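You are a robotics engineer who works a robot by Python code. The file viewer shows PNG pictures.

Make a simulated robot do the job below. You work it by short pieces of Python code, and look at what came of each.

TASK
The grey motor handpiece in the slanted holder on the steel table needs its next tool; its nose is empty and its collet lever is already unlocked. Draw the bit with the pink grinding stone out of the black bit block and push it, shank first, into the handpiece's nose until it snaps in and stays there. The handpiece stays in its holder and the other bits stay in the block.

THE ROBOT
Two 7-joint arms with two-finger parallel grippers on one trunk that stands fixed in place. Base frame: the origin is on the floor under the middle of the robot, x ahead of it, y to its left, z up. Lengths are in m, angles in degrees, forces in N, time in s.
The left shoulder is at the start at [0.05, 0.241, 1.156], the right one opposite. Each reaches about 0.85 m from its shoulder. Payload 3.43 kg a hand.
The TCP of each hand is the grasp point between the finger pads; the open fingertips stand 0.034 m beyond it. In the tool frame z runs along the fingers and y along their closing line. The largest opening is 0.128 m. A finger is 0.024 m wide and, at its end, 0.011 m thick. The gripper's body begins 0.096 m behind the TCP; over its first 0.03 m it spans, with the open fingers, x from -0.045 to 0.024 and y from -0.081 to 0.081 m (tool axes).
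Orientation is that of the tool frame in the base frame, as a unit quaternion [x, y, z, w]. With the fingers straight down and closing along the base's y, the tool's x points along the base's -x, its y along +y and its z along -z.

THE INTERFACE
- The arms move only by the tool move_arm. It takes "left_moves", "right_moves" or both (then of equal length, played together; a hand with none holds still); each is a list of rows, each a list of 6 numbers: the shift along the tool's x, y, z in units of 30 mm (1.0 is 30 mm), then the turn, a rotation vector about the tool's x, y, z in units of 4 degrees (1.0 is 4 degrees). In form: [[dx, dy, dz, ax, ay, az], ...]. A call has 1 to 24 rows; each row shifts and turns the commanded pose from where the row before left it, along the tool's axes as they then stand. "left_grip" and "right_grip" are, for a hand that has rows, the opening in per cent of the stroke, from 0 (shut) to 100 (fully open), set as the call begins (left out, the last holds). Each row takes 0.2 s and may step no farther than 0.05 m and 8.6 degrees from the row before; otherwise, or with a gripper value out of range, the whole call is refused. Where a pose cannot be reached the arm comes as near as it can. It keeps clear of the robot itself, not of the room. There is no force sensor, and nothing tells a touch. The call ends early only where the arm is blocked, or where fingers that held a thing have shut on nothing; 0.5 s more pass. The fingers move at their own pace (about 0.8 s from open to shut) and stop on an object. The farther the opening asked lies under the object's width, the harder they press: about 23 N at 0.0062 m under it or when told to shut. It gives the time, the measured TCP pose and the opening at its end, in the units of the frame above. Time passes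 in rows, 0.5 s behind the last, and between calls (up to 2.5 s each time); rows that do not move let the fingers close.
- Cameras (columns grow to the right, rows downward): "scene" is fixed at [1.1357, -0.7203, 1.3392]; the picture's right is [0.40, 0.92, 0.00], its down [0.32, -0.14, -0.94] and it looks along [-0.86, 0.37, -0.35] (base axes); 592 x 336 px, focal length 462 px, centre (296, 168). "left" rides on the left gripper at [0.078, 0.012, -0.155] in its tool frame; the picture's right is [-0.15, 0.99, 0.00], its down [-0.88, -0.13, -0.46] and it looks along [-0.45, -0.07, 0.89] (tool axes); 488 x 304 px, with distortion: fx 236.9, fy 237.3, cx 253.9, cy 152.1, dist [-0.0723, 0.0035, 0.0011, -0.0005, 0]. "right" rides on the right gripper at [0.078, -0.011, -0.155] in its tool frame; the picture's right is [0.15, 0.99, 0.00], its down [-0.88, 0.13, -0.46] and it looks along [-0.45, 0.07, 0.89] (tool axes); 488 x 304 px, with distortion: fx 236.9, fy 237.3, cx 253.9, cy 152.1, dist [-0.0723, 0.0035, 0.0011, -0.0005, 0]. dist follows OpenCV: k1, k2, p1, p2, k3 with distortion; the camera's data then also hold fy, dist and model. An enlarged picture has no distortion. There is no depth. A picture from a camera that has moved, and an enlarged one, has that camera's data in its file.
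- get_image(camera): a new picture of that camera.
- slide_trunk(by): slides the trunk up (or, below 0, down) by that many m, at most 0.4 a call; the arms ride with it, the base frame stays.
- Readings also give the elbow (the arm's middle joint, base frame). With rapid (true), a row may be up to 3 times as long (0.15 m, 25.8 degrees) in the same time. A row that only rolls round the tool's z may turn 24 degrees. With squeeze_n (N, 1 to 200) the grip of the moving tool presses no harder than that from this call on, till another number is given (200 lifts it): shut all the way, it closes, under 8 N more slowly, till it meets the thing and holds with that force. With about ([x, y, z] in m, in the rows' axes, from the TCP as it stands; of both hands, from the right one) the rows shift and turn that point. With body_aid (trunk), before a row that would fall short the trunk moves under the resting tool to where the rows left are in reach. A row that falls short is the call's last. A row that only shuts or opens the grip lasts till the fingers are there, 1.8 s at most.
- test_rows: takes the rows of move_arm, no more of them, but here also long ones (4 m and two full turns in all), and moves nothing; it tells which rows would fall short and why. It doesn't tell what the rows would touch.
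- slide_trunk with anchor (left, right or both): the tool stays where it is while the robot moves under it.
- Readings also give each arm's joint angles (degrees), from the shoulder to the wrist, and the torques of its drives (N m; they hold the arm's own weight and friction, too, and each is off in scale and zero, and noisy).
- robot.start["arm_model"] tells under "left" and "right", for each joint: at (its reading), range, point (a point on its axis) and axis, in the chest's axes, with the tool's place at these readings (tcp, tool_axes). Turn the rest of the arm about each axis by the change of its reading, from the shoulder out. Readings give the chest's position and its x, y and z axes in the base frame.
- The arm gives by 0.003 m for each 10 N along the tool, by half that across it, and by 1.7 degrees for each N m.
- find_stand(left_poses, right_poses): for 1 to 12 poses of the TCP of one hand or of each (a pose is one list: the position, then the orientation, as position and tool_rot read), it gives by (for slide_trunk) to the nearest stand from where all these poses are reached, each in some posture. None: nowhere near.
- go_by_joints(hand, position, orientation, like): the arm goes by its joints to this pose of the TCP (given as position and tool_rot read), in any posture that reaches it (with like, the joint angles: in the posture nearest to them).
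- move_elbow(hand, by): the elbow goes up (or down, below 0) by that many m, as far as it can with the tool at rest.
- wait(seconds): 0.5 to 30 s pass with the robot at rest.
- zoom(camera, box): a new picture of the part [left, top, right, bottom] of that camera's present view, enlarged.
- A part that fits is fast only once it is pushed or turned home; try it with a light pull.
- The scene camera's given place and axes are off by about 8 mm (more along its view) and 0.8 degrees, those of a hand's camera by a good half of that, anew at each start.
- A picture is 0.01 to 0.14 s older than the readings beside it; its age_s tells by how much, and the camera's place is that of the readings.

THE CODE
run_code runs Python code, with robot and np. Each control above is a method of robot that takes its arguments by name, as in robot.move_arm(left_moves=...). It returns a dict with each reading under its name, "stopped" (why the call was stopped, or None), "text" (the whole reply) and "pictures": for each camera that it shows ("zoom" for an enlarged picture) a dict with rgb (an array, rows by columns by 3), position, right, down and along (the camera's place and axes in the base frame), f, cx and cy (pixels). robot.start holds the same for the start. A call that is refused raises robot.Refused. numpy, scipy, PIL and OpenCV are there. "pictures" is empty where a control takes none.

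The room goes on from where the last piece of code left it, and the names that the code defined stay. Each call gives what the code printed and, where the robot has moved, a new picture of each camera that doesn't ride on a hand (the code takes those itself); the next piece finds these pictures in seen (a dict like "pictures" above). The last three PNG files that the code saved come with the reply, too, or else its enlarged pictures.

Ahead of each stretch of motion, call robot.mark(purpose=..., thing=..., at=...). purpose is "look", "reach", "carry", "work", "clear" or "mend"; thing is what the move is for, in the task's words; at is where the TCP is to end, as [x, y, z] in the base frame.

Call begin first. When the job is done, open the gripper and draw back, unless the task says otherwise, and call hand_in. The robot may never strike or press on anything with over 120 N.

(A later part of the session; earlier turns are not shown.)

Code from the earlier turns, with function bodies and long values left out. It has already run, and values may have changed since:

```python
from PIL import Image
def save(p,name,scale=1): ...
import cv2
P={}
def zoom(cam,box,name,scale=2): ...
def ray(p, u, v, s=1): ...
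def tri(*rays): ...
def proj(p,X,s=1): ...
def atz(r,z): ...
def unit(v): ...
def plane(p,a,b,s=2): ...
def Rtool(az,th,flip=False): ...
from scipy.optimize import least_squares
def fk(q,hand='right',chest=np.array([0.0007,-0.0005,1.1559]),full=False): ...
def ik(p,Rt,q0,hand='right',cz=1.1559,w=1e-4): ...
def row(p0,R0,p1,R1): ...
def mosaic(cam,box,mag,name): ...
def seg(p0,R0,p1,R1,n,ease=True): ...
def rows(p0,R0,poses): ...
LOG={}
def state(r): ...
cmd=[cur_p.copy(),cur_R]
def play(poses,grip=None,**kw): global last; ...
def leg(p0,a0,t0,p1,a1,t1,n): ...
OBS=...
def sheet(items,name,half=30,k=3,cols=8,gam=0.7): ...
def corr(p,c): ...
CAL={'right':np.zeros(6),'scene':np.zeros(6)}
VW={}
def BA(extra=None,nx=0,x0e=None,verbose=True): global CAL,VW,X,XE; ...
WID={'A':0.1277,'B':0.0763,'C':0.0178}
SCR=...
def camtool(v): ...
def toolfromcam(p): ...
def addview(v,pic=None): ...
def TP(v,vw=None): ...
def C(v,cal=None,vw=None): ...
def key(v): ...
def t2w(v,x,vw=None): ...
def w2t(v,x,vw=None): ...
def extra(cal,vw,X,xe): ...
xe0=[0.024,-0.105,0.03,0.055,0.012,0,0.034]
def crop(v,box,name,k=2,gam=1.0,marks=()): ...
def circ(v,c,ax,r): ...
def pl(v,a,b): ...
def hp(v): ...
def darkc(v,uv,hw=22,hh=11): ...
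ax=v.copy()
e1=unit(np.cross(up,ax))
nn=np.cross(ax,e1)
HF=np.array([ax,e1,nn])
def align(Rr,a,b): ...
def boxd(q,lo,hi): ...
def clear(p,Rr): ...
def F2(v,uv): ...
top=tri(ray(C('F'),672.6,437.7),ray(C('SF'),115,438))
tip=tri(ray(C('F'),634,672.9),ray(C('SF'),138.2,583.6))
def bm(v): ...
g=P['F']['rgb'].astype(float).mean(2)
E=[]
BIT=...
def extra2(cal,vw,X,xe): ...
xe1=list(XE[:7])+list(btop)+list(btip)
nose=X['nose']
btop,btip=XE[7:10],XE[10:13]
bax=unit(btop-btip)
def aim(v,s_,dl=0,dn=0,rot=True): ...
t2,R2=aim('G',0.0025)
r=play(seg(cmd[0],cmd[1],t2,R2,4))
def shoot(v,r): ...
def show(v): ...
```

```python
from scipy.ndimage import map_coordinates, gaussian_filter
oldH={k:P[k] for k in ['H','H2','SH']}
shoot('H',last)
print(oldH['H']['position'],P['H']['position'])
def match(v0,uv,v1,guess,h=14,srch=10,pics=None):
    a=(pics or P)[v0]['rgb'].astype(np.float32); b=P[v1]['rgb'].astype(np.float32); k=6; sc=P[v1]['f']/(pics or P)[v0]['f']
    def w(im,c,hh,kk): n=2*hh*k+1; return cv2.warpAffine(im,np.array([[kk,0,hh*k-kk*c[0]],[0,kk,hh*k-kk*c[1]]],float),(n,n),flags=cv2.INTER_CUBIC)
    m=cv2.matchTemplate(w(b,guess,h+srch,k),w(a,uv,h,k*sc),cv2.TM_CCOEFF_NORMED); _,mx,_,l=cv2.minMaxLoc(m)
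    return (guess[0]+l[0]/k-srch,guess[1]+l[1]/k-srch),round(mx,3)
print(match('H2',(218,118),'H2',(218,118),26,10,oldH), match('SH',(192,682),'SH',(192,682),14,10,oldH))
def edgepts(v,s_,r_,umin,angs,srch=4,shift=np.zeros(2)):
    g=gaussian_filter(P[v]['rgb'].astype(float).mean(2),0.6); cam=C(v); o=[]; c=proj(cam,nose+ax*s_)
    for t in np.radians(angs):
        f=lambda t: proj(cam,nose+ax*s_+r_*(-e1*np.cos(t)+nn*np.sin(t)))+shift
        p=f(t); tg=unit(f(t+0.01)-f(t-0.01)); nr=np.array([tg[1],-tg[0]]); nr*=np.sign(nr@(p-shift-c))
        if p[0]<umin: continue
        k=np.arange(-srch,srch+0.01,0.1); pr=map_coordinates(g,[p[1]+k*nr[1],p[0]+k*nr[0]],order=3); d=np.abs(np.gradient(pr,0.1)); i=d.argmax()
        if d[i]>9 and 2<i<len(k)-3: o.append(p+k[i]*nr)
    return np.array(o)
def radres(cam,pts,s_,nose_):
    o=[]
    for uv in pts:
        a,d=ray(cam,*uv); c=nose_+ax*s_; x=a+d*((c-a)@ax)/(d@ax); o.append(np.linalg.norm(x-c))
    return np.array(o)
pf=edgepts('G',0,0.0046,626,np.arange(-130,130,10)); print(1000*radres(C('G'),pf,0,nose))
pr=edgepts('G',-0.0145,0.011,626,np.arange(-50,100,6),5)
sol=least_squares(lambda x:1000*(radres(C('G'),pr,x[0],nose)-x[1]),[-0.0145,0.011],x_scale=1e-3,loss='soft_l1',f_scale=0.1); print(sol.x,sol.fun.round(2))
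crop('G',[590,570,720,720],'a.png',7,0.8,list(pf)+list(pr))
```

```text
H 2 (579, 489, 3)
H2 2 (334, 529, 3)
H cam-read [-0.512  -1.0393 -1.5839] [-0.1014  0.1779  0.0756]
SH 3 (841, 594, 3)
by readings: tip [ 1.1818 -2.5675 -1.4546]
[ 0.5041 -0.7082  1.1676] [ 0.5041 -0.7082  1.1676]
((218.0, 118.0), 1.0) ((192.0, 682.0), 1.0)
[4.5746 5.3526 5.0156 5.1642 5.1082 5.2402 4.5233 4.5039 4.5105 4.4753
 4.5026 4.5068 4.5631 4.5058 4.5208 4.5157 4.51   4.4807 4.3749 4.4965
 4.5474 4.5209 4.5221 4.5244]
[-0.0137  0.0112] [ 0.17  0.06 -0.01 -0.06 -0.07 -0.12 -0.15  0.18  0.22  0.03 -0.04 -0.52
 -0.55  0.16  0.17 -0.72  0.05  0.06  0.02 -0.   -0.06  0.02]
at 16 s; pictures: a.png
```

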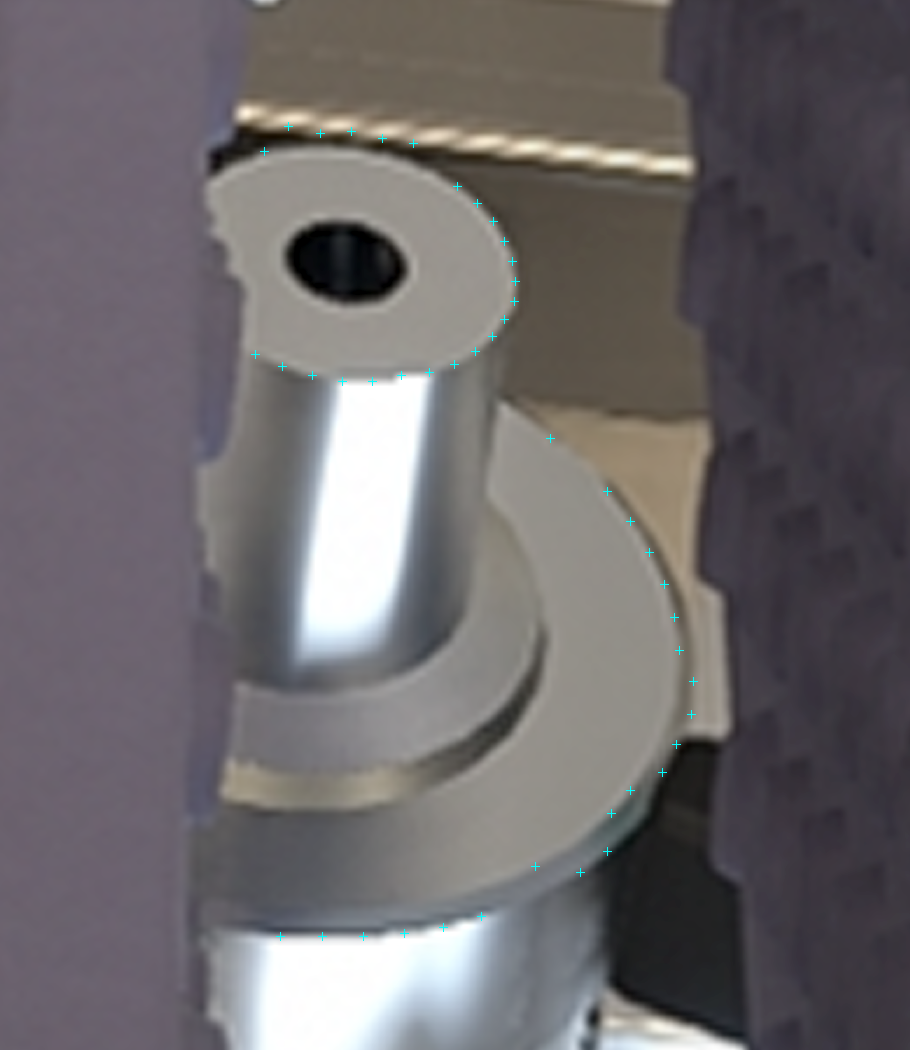

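```python
xs,zs,y1,y2=XE[:4]
TPTS=[np.array([xs,y,zs]) for y in [-y2,-y1,y1,y2]]+[btop.copy()]
def fitpose(v,use_top=True,use_face=True):
    VW[v]=np.zeros(6); sv='S'+v; ob=[]
    for i,x in enumerate(TPTS):
        if i==4 and not use_top: continue
        uv,sc=match('SG',proj(C('SG'),t2w('G',x)),sv,proj(C(sv),t2w(v,x)),13,12)
        if sc>0.8: ob.append((sv,x,True,np.array(uv),0.25))
    for n in ['washer','smallpin']:
        uv,sc=match('G',proj(C('G'),X[n]),v+'2',proj(C(v+'2'),X[n]),22,16)
        if sc>0.8: ob.append((v+'2',X[n],False,np.array(uv),0.4))
    pts=[]
    def f(c):
        vw={v:c}; o=list(c/np.r_[[0.0005]*3,[0.002]*3])
        for pv,x,tool,uv,sg in ob: o+=list((proj(C(pv,None,vw),t2w(v,x,vw) if tool else x)-uv)/sg)
        if len(pts): o+=list((radres(C(v,None,vw),pts,0,nose)-0.00451)/0.00008)
        return o
    so=least_squares(f,np.zeros(6),x_scale=1e-3,loss='soft_l1'); VW[v]=so.x
    print(len(ob),'pts; tip',1000*HF@(t2w(v,btip)-nose))
    if use_face:
        pts=edgepts(v,0,0.0045,proj(C(v),t2w(v,btip))[0]+2,np.arange(-60,110,8),3)
        so=least_squares(f,VW[v],x_scale=1e-3,loss='soft_l1'); VW[v]=so.x
    print(so.fun.round(1))
    print('tip',1000*HF@(t2w(v,btip)-nose),'top',1000*HF@(t2w(v,btop)-nose))
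def bm(v): return [circ(v,t2w(v,btip),ax,0.0015),circ(v,t2w(v,btop),ax,0.002),circ(v,nose,ax,0.0045),proj(C(v),nose)]
fitpose('H'); show('H')
```

```text
7 pts; tip [ 2.3351 -2.1768 -1.3822]
[ 2.2 -0.9  1.5  0.3  0.4 -1.   0.1 -1.1 -0.1 -0.9  0.3  0.7  0.3  1.
 -1.1  1.1 -0.5  0.1 -0.1 -0.1  0.5 -0.5 -0.1 -0.5 -0.3 -0.6  0.3  0.2
  0.1 -0.1  0.4]
tip [ 2.492  -2.0864 -1.4043] top [50.4203 -2.0688 -1.3546]
hand crop origin [168.4151 234.0393]
scene crop origin [np.float64(181.0), np.float64(645.0)]
at 16 s; pictures: a.png, b.png
```

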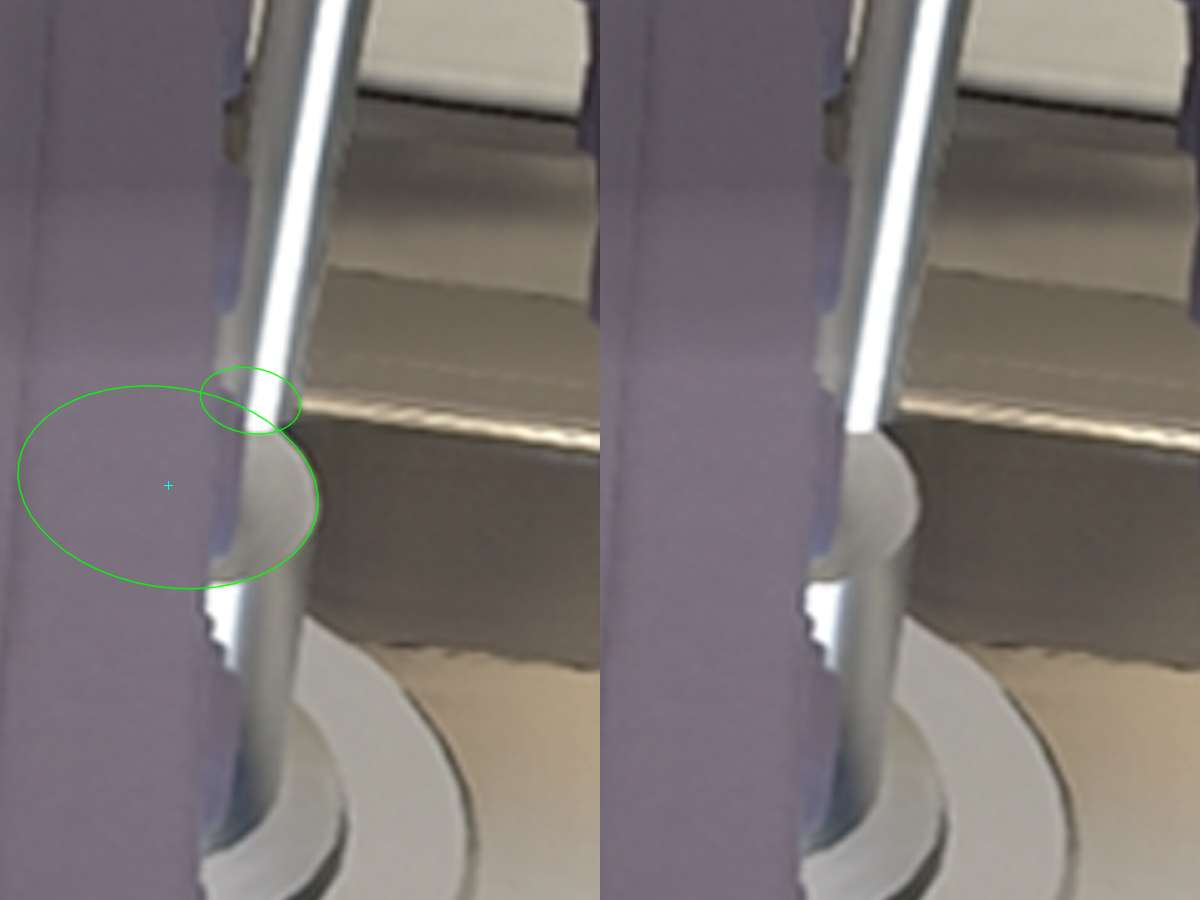

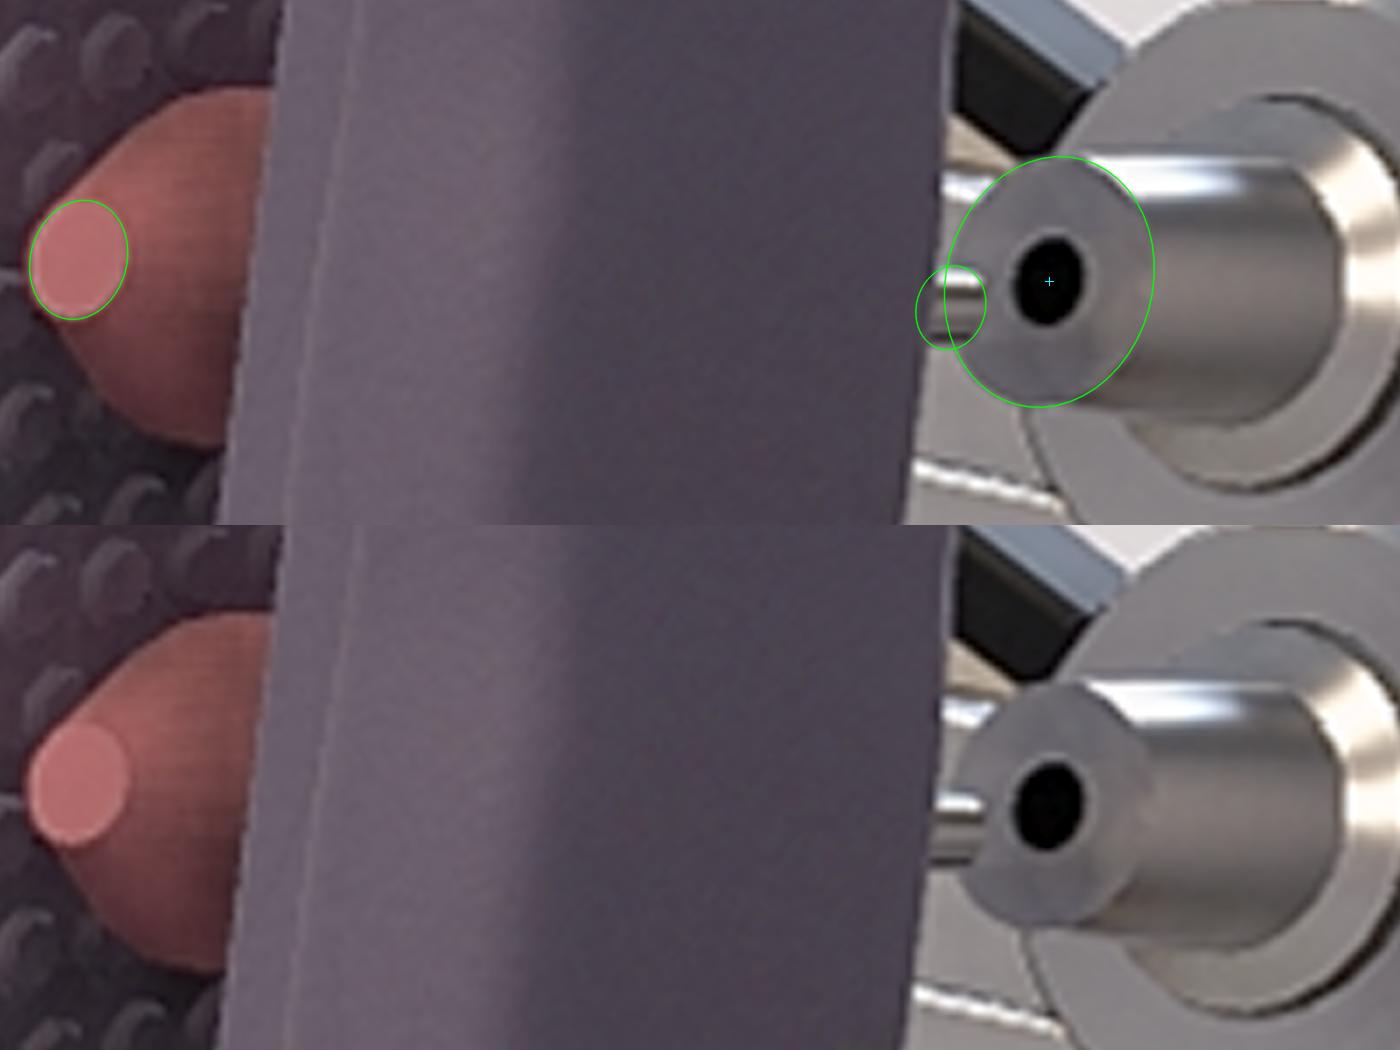

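```python
def nudge(v,d,n=3,purpose='carry',thing="pink bit to the handpiece's nose",rot=None,**kw):
    t,Rr=TP(v); cmd[0],cmd[1]=t,Rr; t2=t+HF.T@np.array(d)/1000
    robot.mark(purpose=purpose,thing=thing,at=[float(x) for x in t2])
    return play(seg(t,Rr,t2,Rr if rot is None else rot,n),**kw)
r=nudge('H',[-0.7,1.5,1.05]); shoot('I',r); fitpose('I'); show('I')
```

```text
stopped None t 17.0 pos [ 0.489  -0.7063  0.9958] err mm [-0.4865 -0.1919 -0.2415] rot err [ 0.0172 -0.1402  0.0749] w 0.0108
[129.9, 30.6, 137.2, 58.8, 24.0, 45.1, -14.3] [14.86, -11.26, -1.09, -4.52, 0.05, -0.55, 0.0] [0.257, -0.4109, 1.3136] [-0.0014, 0.0014, 1.1561]
I 2 (579, 489, 3)
I2 2 (334, 529, 3)
I cam-read [-0.2691  0.8711 -0.5058] [0.0046 0.0976 0.1152]
SI 3 (841, 594, 3)
by readings: tip [ 1.0277 -0.8484 -0.4735]
7 pts; tip [ 1.0835 -0.4452 -0.3477]
[ 0.5  0.5  0.1  0.4  0.9 -1.2  0.1 -1.2 -0.3 -0.6  0.   0.5  0.5  1.2
 -0.2  0.4 -0.2 -0.1 -0.3  0.   7.   4.1 -0.5 -0.6 -0.7 -0.5 -0.4 -0.6
  0.3  0.2  0.6 -0.1  0.3  0.6  0.1 -0.4  0.  -0. ]
tip [ 1.0241 -0.4948 -0.3524] top [48.9524 -0.4992 -0.3528]
hand crop origin [168.4151 234.0393]
scene crop origin [np.float64(181.0), np.float64(645.0)]
at 17 s; pictures: scene, a.png, b.png
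```

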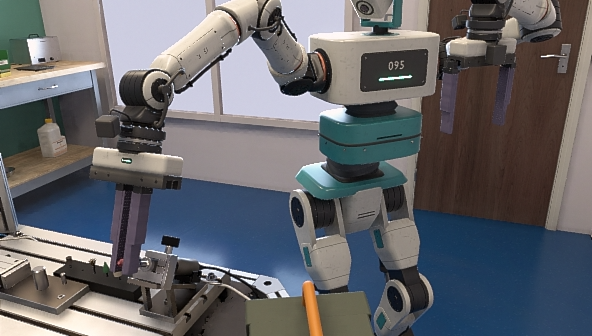

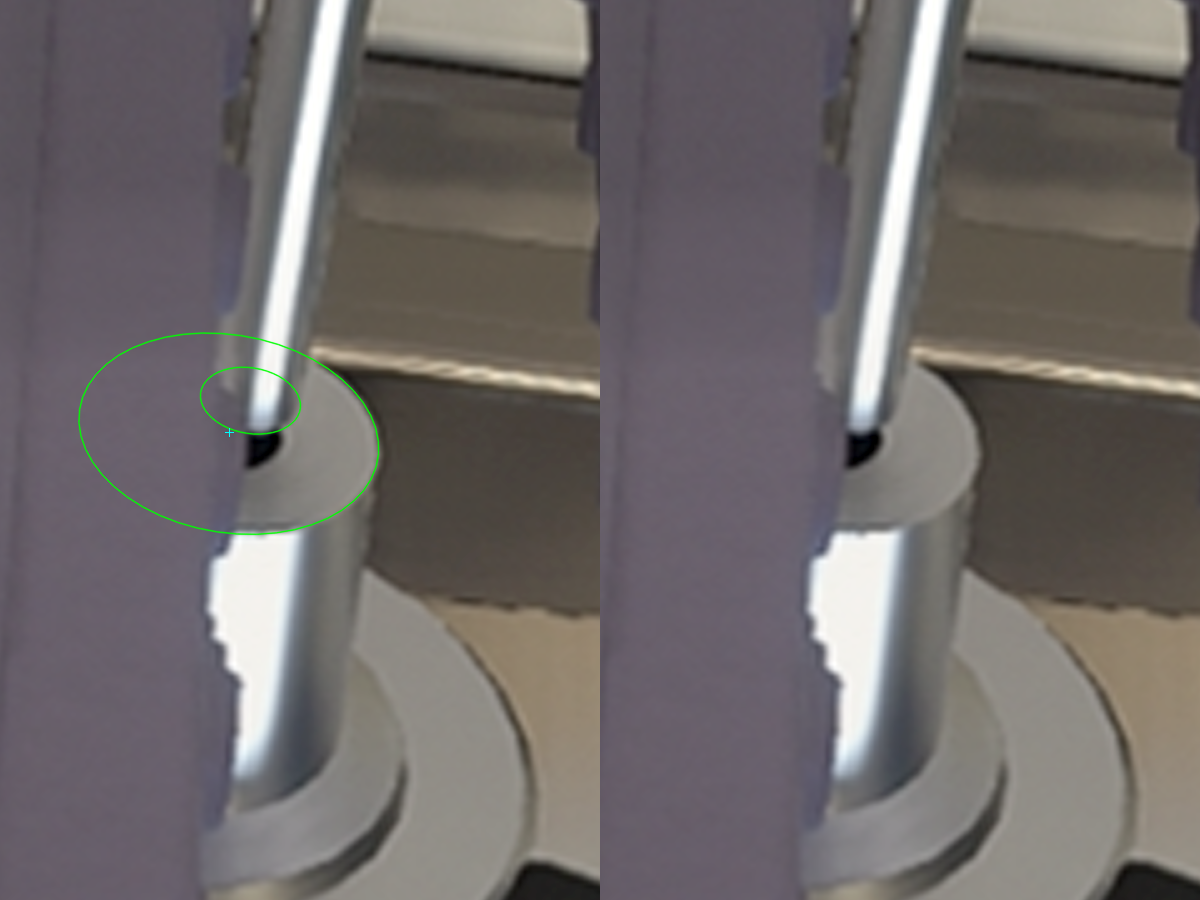

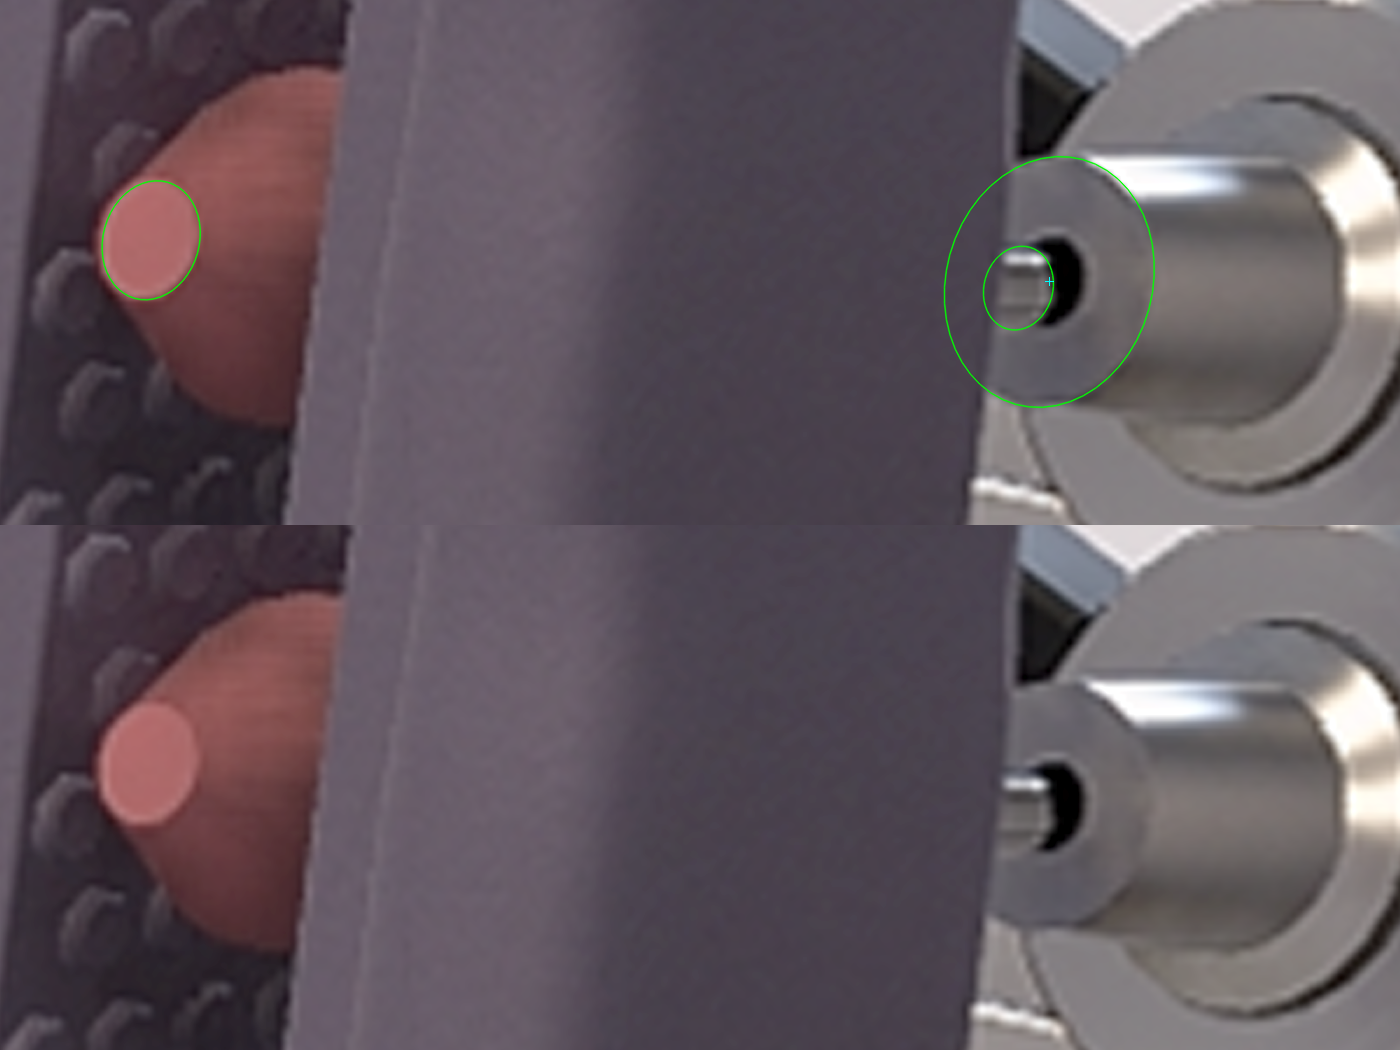

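```python
def steps(v,ds,purpose='work',thing="pink bit into the handpiece's nose",**kw):
    t,Rr=TP(v); cmd[0],cmd[1]=t,Rr; ps=[(t+HF.T@np.array(d)/1000,Rr) for d in ds]
    robot.mark(purpose=purpose,thing=thing,at=[float(x) for x in ps[-1][0]])
    return play(ps,**kw)
r=steps('I',[[0,0.45,0.33],[-0.3,0.45,0.33],[-1,0.45,0.33],[-2,0.45,0.33],[-3,0.45,0.33]]); shoot('J',r); fitpose('J'); show('J')
def slip(v):
    c=proj(C('I'),t2w('I',btop)); m=match('I',c,v,c,17,25); print('stone top in hand picture moved by',np.array(m[0])-c,m[1])
slip('J')
```

```text
stopped None t 18.3 pos [ 0.4889 -0.7045  0.9965] err mm [ 1.4003 -1.089   2.2377] rot err [-0.2623 -0.3121  0.1818] w 0.0108
[127.1, 27.3, 131.7, 59.8, 34.5, 46.3, -19.5] [14.94, -9.71, -1.37, -2.91, 0.05, 0.39, -0.03] [0.27, -0.3994, 1.3065] [-0.0014, 0.0014, 1.1561]
J 2 (579, 489, 3)
J2 2 (334, 529, 3)
J cam-read [-1.7618 -0.4445 -0.8336] [-0.1179  0.1525  0.0401]
SJ 3 (841, 594, 3)
by readings: tip [ 0.236  -0.7245  0.5489]
7 pts; tip [-0.1661  0.6654  0.1856]
[ 2.1  2.  -1.   0.7  1.  -1.5  0.1 -1.1  0.2 -0.6  0.2  0.2 -0.2  0.8
  0.   0.7 -0.1  0.1 -0.1 -0.3  2.4  5.1  3.4 -1.  -0.7 -0.7 -0.4 -0.4
 -0.1  0.2  0.3  0.1  0.5  0.6  0.3  0.2 -0.4 -0.3 -0.1  0.9]
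tip [-0.0614  0.7719  0.2064] top [47.8664  0.8303  0.4195]
hand crop origin [168.4151 234.0393]
scene crop origin [np.float64(181.0), np.float64(645.0)]
stone top in hand picture moved by [ 0.3333 -2.5   ] 0.954
at 18 s; pictures: scene, a.png, b.png
```

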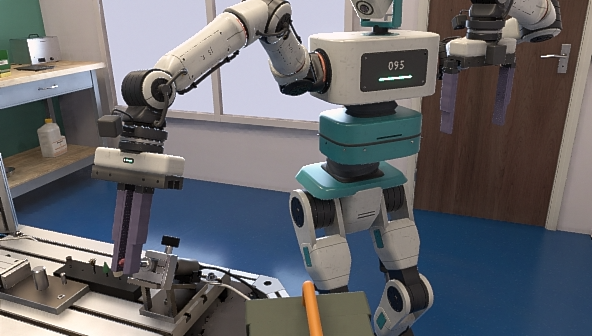

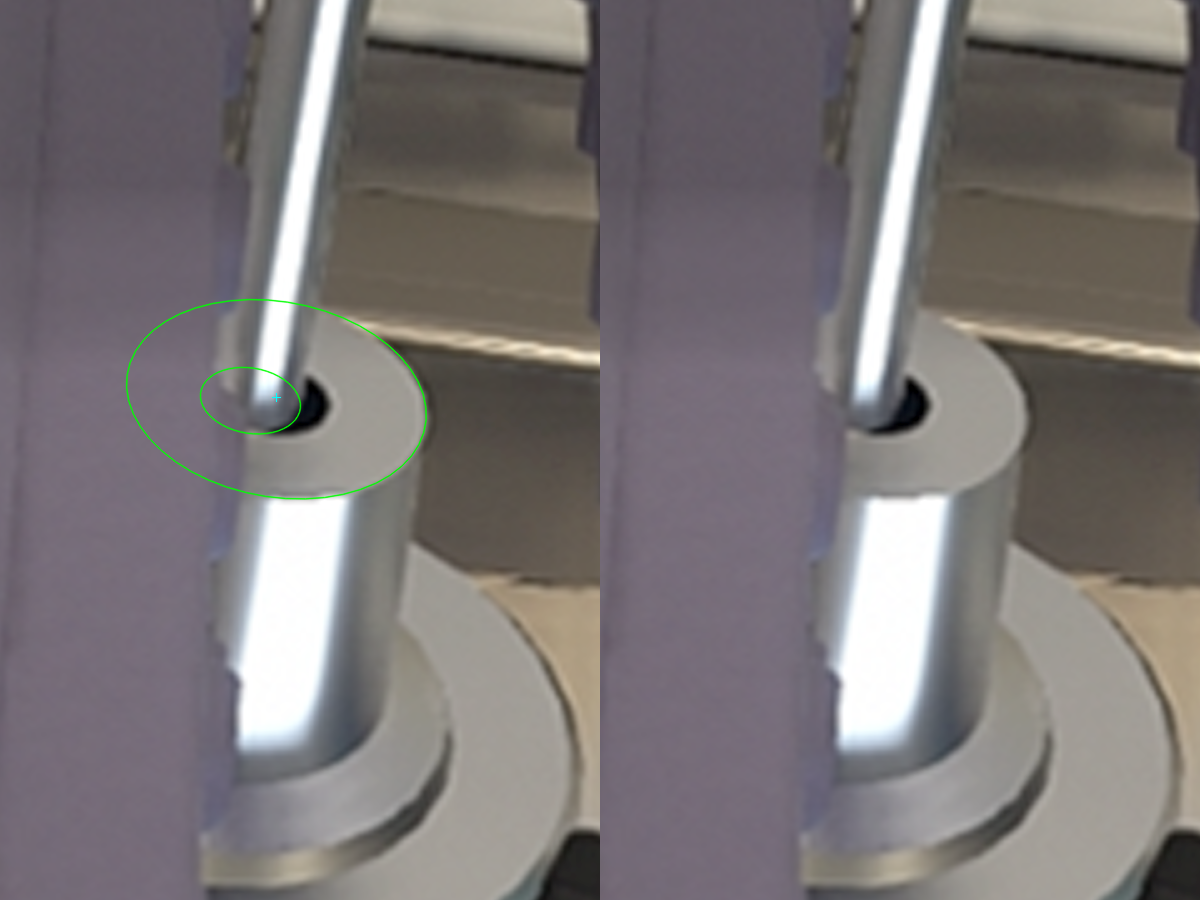

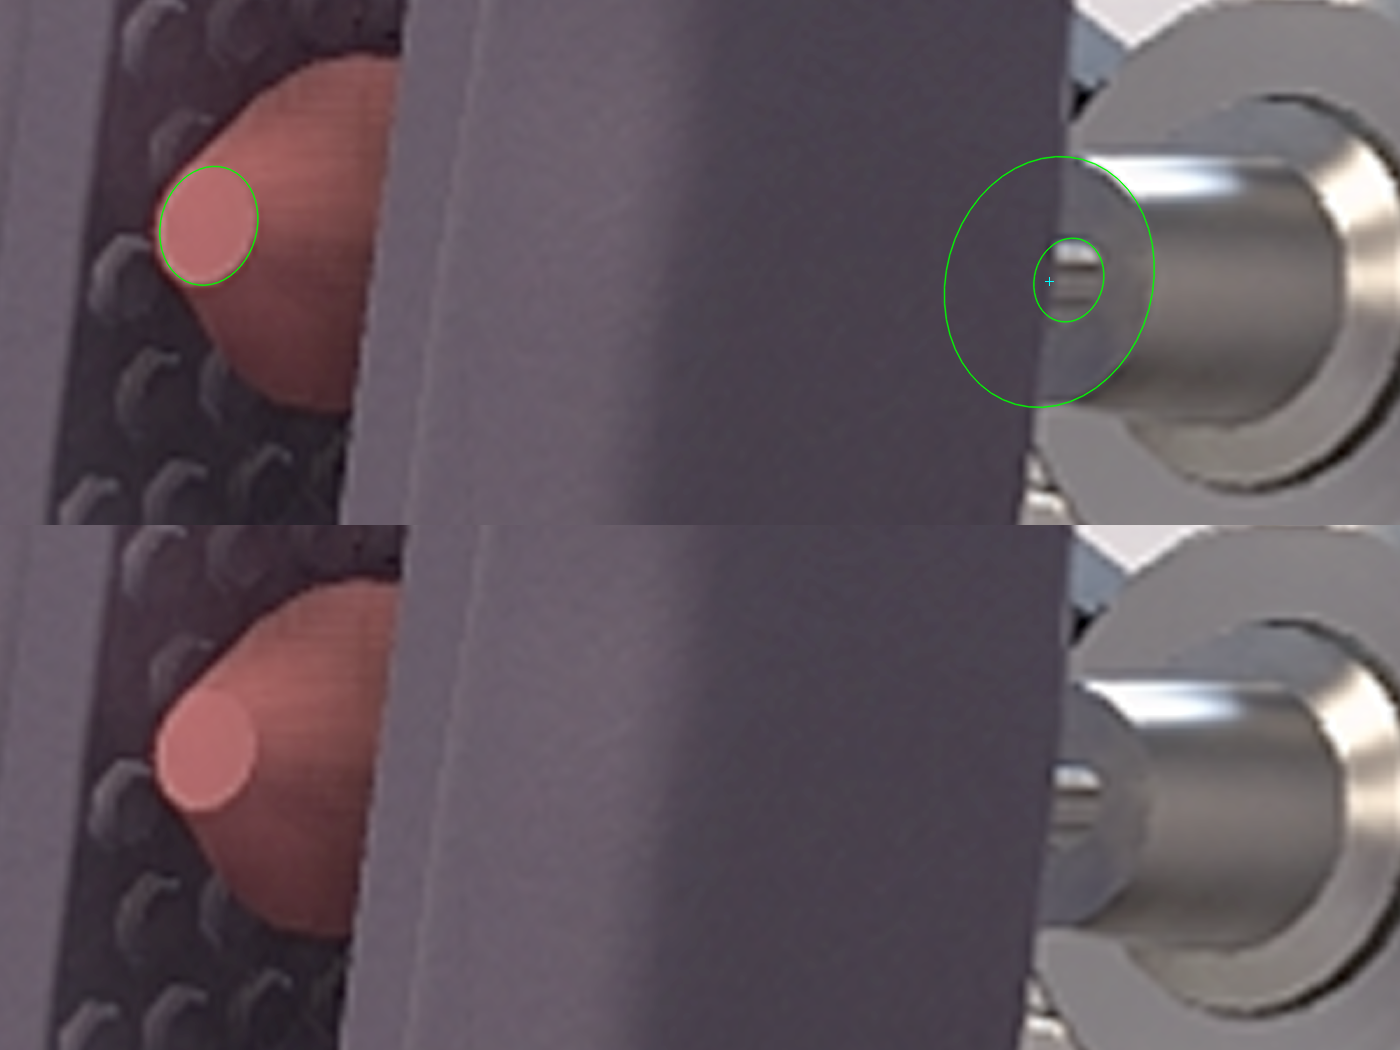

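```python
r=steps('J',[[0.2,-0.35,-0.1],[0.2,-0.65,-0.15],[0,-0.85,-0.15]]); shoot('K',r); fitpose('K',use_top=False); show('K'); slip('K')
```

```text
stopped None t 18.9 pos [ 0.4887 -0.7046  0.9965] err mm [ 0.1806 -0.2289  1.0426] rot err [ 0.0326 -0.3615  0.137 ] w 0.0108
[127.2, 27.5, 131.8, 59.8, 34.5, 46.3, -19.6] [14.3, -7.16, -2.17, -2.6, -0.53, 0.38, -0.09] [0.27, -0.3994, 1.3065] [-0.0012, 0.0015, 1.1561]
K 2 (579, 489, 3)
K2 2 (334, 529, 3)
K cam-read [ 0.6508 -0.1106 -1.3797] [ 0.0978  0.1513 -0.0275]
SK 3 (841, 594, 3)
by readings: tip [ 0.6519  0.2029 -0.0459]
6 pts; tip [0.0556 0.8409 0.1863]
[ 0.   1.8 -0.5  0.1  2.  -1.1 -0.1 -0.8  0.1 -0.2 -0.   0.5  0.2  0.5
 -0.   0.1 -0.2 -0.2  3.9 -0.7 -0.5 -0.5 -0.   0.  -0.3  0.2  0.4  0.2
  0.4  0.3  0.4  0.2 -0.6 -0.6 -0.2 -0.5  0.5]
tip [-0.0513  0.785   0.2056] top [47.8766  0.7952  0.3997]
hand crop origin [168.4151 234.0393]
scene crop origin [np.float64(181.0), np.float64(645.0)]
stone top in hand picture moved by [ 0.1667 -3.    ] 0.945
at 19 s; pictures: scene, a.png, b.png
```

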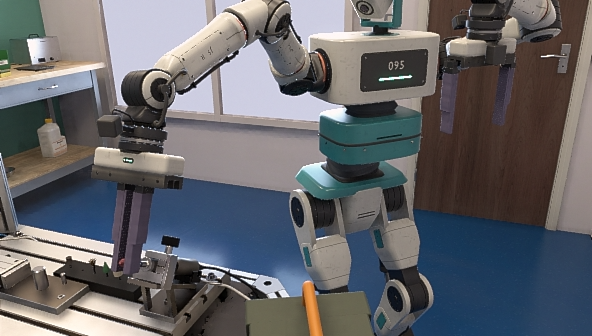

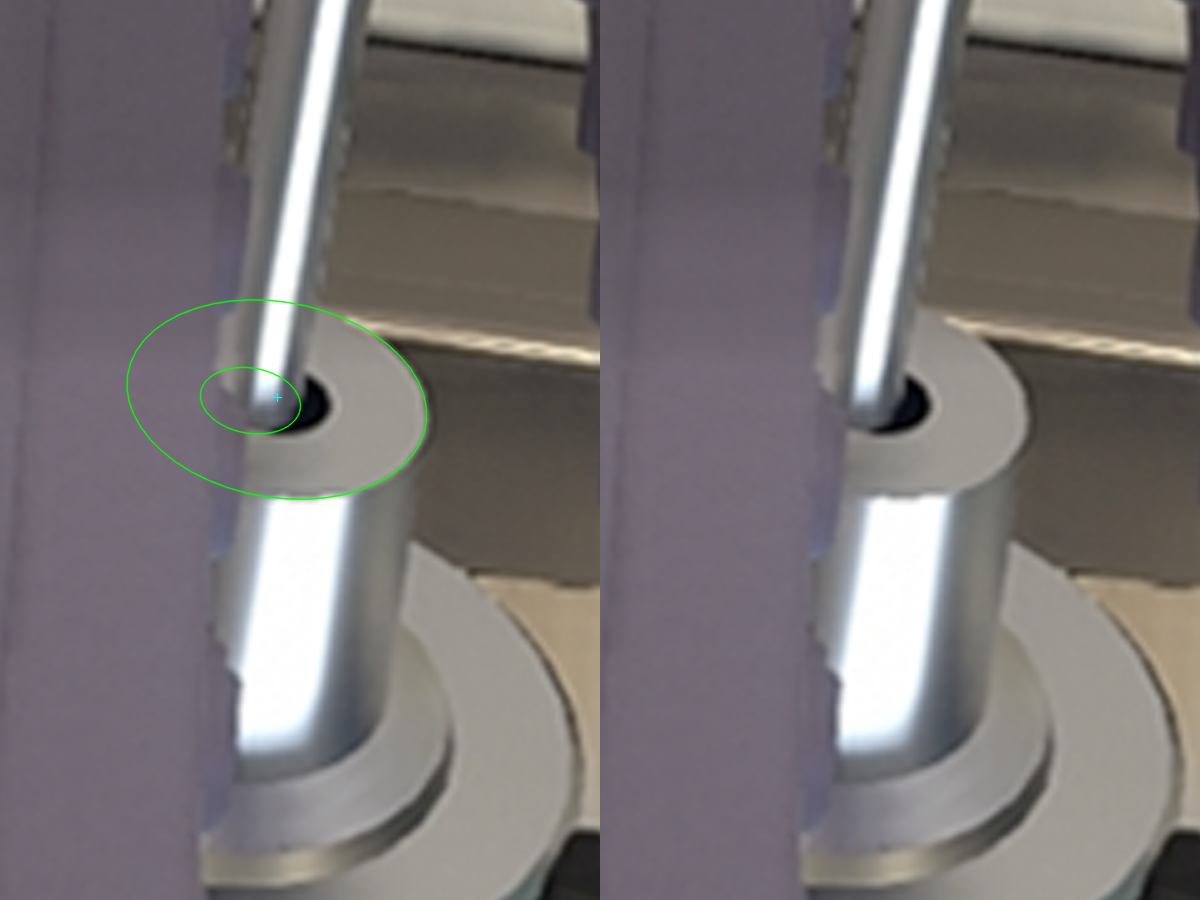

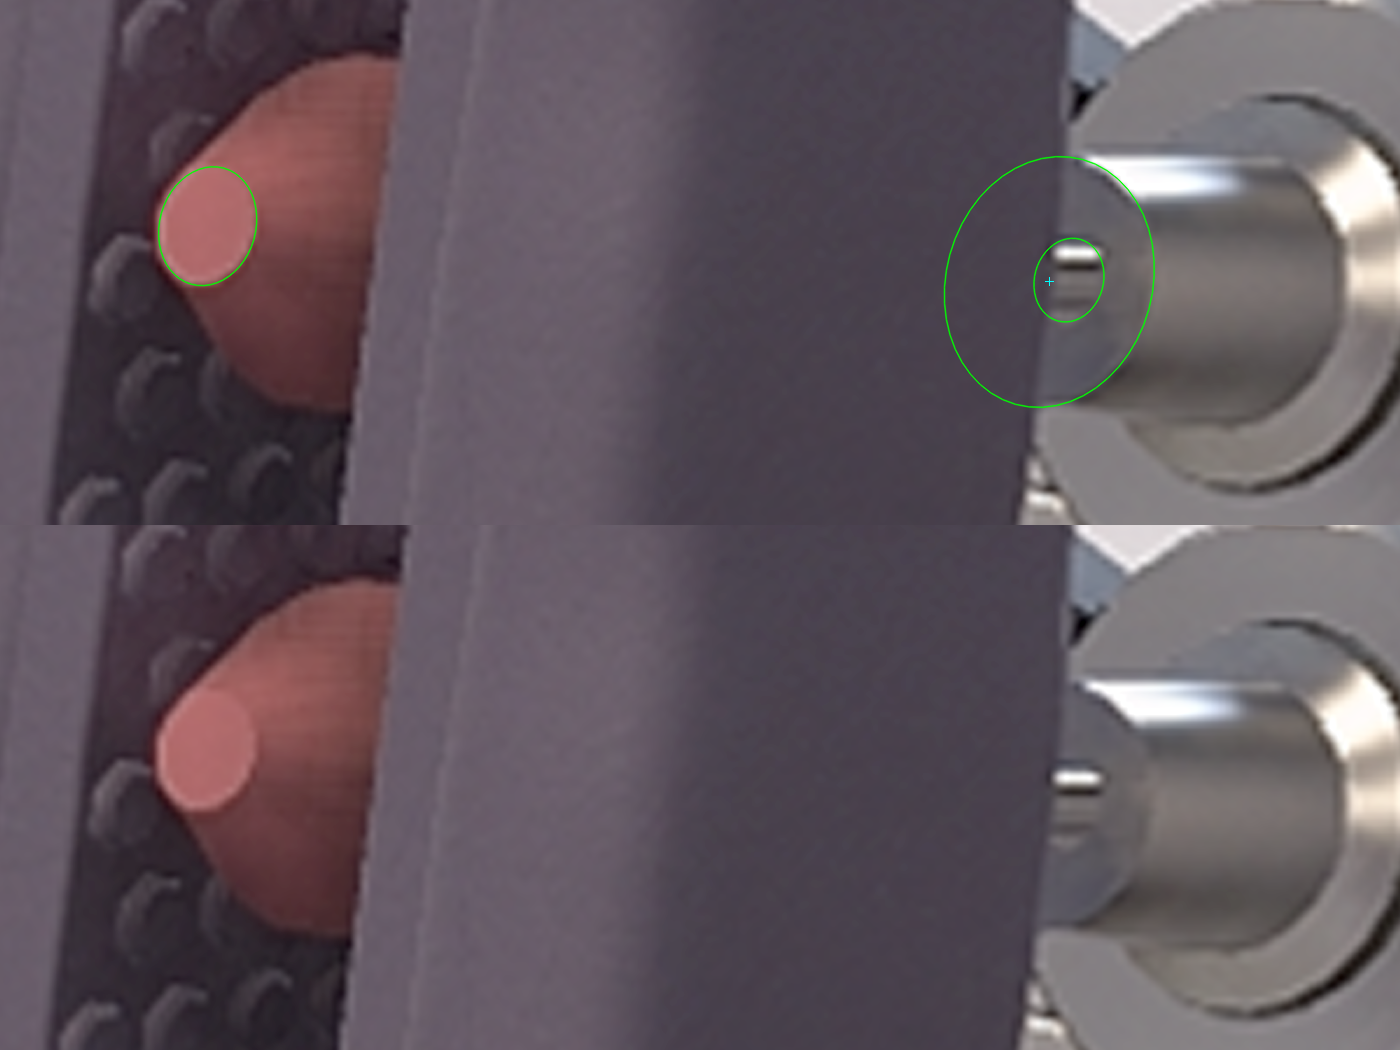

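```python
def force(r,r0):
    q=np.array(r['right_joint angles']); J=np.zeros((3,7))
    f=lambda q:(lambda a:a[0]+a[1].apply(btip))(fk(q))
    for i in range(7):
        d=np.zeros(7);d[i]=0.1; J[:,i]=(f(q+d)-f(q-d))/np.radians(0.2)
    w=np.array([0.5,0.5,1,1.5,5,5,5]); dt=np.array(r['right_joint torques'])-np.array(r0)
    return HF@np.linalg.lstsq(J.T*w[:,None],dt*w,rcond=None)[0]
tau0=[15.3,-10.6,-1.0,-4.5,0.03,-0.58,0.0]
print('force on bit before',force(last,tau0))
r=steps('K',[[0.5,-0.1,0],[0.9,-0.2,0]]); print('force',force(r,tau0)); shoot('L',r); fitpose('L',use_top=False); show('L'); slip('L')
```

```text
force on bit before [-4.1108 -1.7626  1.5247]
stopped None t 19.5 pos [ 0.488  -0.7033  0.9942] err mm [-1.4338  1.1436 -1.8665] rot err [0.2891 0.1861 0.0536] w 0.0108
[127.2, 27.6, 131.7, 59.9, 34.4, 46.5, -19.7] [16.66, -8.84, -2.56, -4.63, -0.21, -0.86, -0.02] [0.2716, -0.3961, 1.3082] [-0.0012, 0.0015, 1.156]
force [ 0.8487 -1.7244  0.9861]
L 2 (579, 489, 3)
L2 2 (334, 529, 3)
L cam-read [-1.7569 -0.517  -0.4236] [-0.0482 -0.1374  0.1207]
SL 3 (841, 594, 3)
by readings: tip [-2.2757 -0.3888 -0.1392]
6 pts; tip [-2.1205 -0.4209  0.0527]
[-0.3 -0.1  0.3 -0.2  0.7 -1.3  0.3 -0.8  0.1 -0.3 -0.4  0.4  0.2  1.
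 -0.3  0.   0.  -0.2  4.3 -0.6 -0.2 -0.3 -0.5 -0.5 -0.1  0.3  0.1  0.1
  0.5  0.4  0.7  0.2 -0.3 -0.4 -0.8]
tip [-2.2879 -0.5317  0.0647] top [45.6404 -0.5593 -0.0005]
hand crop origin [168.4151 234.0393]
scene crop origin [np.float64(181.0), np.float64(645.0)]
stone top in hand picture moved by [  1.1667 -14.1667] 0.843
at 20 s; pictures: scene, a.png, b.png
```

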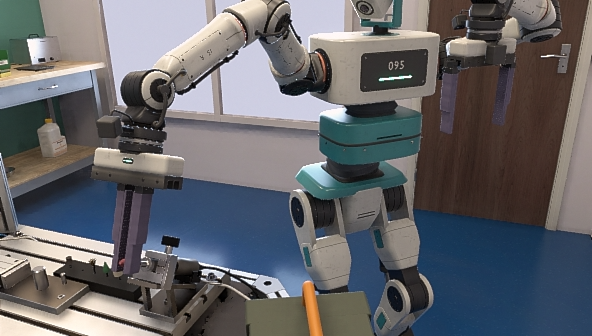

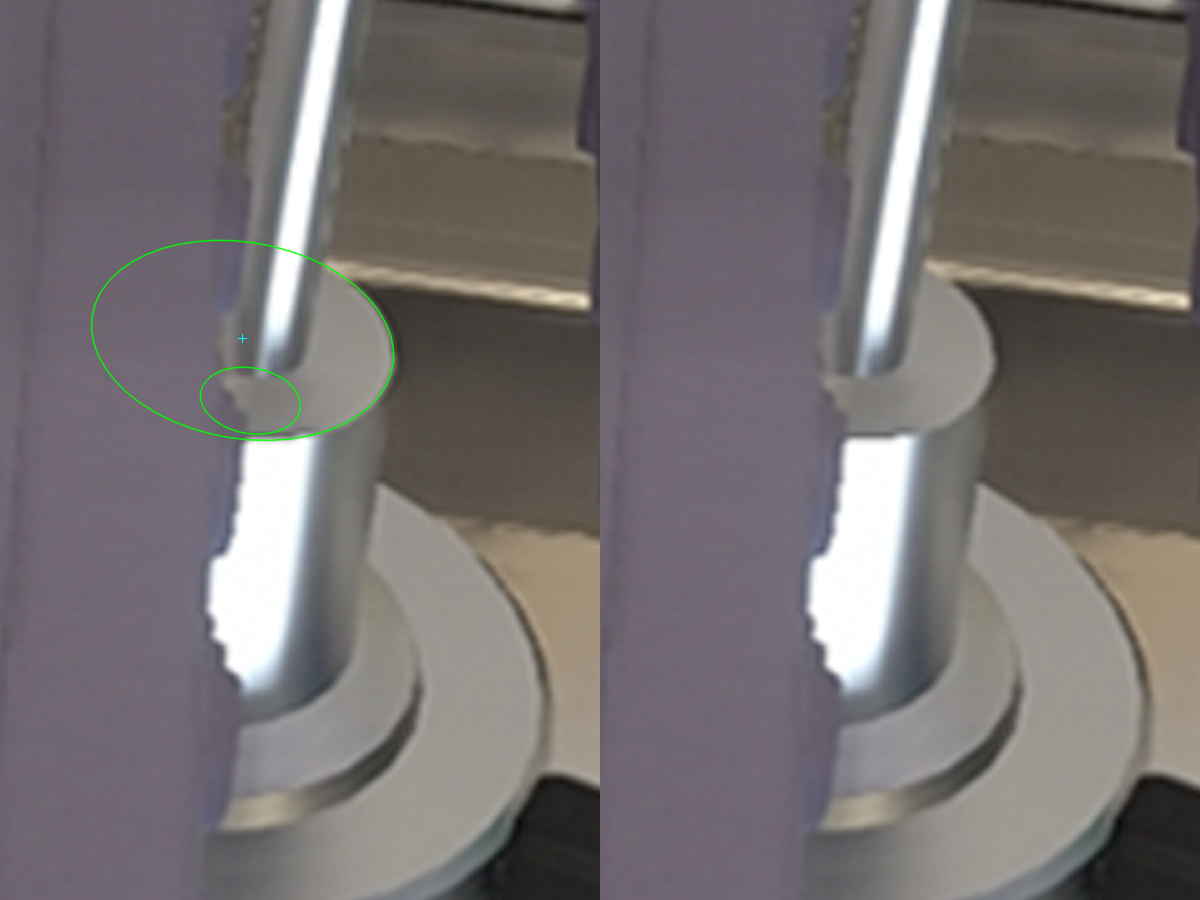

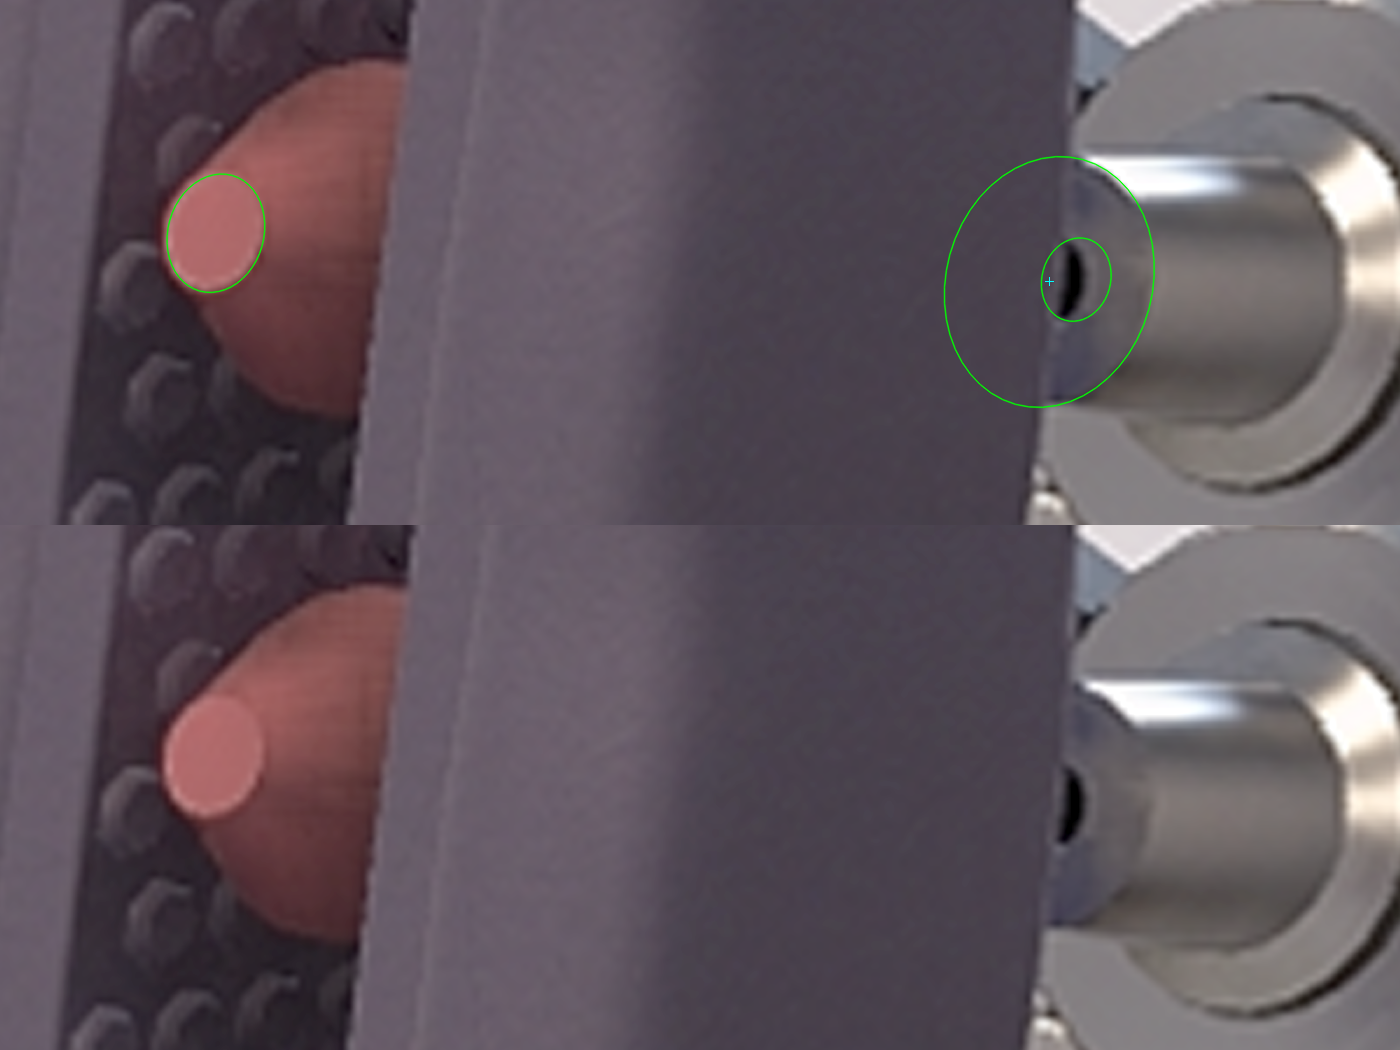

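```python
def slip(v):
    o=[]
    for w in ['I',v]:
        im=P[w]['rgb'].astype(float); m=(im[...,0]>1.35*im[...,1])&(im[...,0]>1.3*im[...,2]); m=cv2.morphologyEx(m.astype(np.uint8),cv2.MORPH_OPEN,np.ones((5,5)))
        n,lab,st,ce=cv2.connectedComponentsWithStats(m); i=1+st[1:,4].argmax(); ys,xs_=np.nonzero(lab==i); k=ys<ys.min()+12; o.append([xs_[k].mean(),ys.min(),ys.max()])
    print('stone (top u, top v, bottom v) then/now',np.round(o,1).tolist())
slip('L')
r=steps('L',[[-1,0.4,0],[-3,0.5,0],[-5,0.5,0],[-7,0.5,0],[-9,0.5,0]]); print('force',force(r,tau0)); shoot('M',r); fitpose('M',use_top=False); show('M'); slip('M'); save(P['M'],'c.png',2)
```

```text
stone (top u, top v, bottom v) then/now [[265.3, 26.0, 192.0], [265.3, 26.0, 192.0]]
stopped None t 20.8 pos [ 0.4821 -0.6991  0.9896] err mm [ 0.1734 -1.1903  0.3256] rot err [-0.1453 -0.1725  0.0794] w 0.0108
[128.2, 26.8, 131.9, 63.2, 34.7, 44.5, -20.7] [15.98, -10.42, -2.09, -4.07, 0.01, -0.56, -0.05] [0.2707, -0.3955, 1.312] [-0.0014, 0.0015, 1.1561]
force [-0.1841 -0.5224  0.4546]
M 2 (579, 489, 3)
M2 2 (334, 529, 3)
M cam-read [-1.3181  0.9883  0.6899] [0.037  0.0809 0.0459]
SM 3 (841, 594, 3)
by readings: tip [-10.7379  -0.9038   0.428 ]
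6 pts; tip [-10.2821  -0.5929   0.0925]
[ 1.4 -0.2 -0.   0.7  1.  -0.5  1.  -0.8  0.8 -0.6 -0.3  0.3 -0.4  1.2
  0.1 -0.1  0.1 -0.3 -0.6 -0.2  3.4 -0.1 -0.4 -0.4  0.1  0.1  0.3  1.2
 -0.   0.3  0.4  0.5 -0.2 -0.8 -0.3 -0.9 -0.1]
tip [-10.3079  -0.481    0.1851] top [37.6204 -0.4667  0.1569]
hand crop origin [168.4151 234.0393]
scene crop origin [np.float64(181.0), np.float64(645.0)]
stone (top u, top v, bottom v) then/now [[265.3, 26.0, 192.0], [265.5, 26.0, 192.0]]
at 21 s; pictures: scene, a.png, b.png, c.png
```

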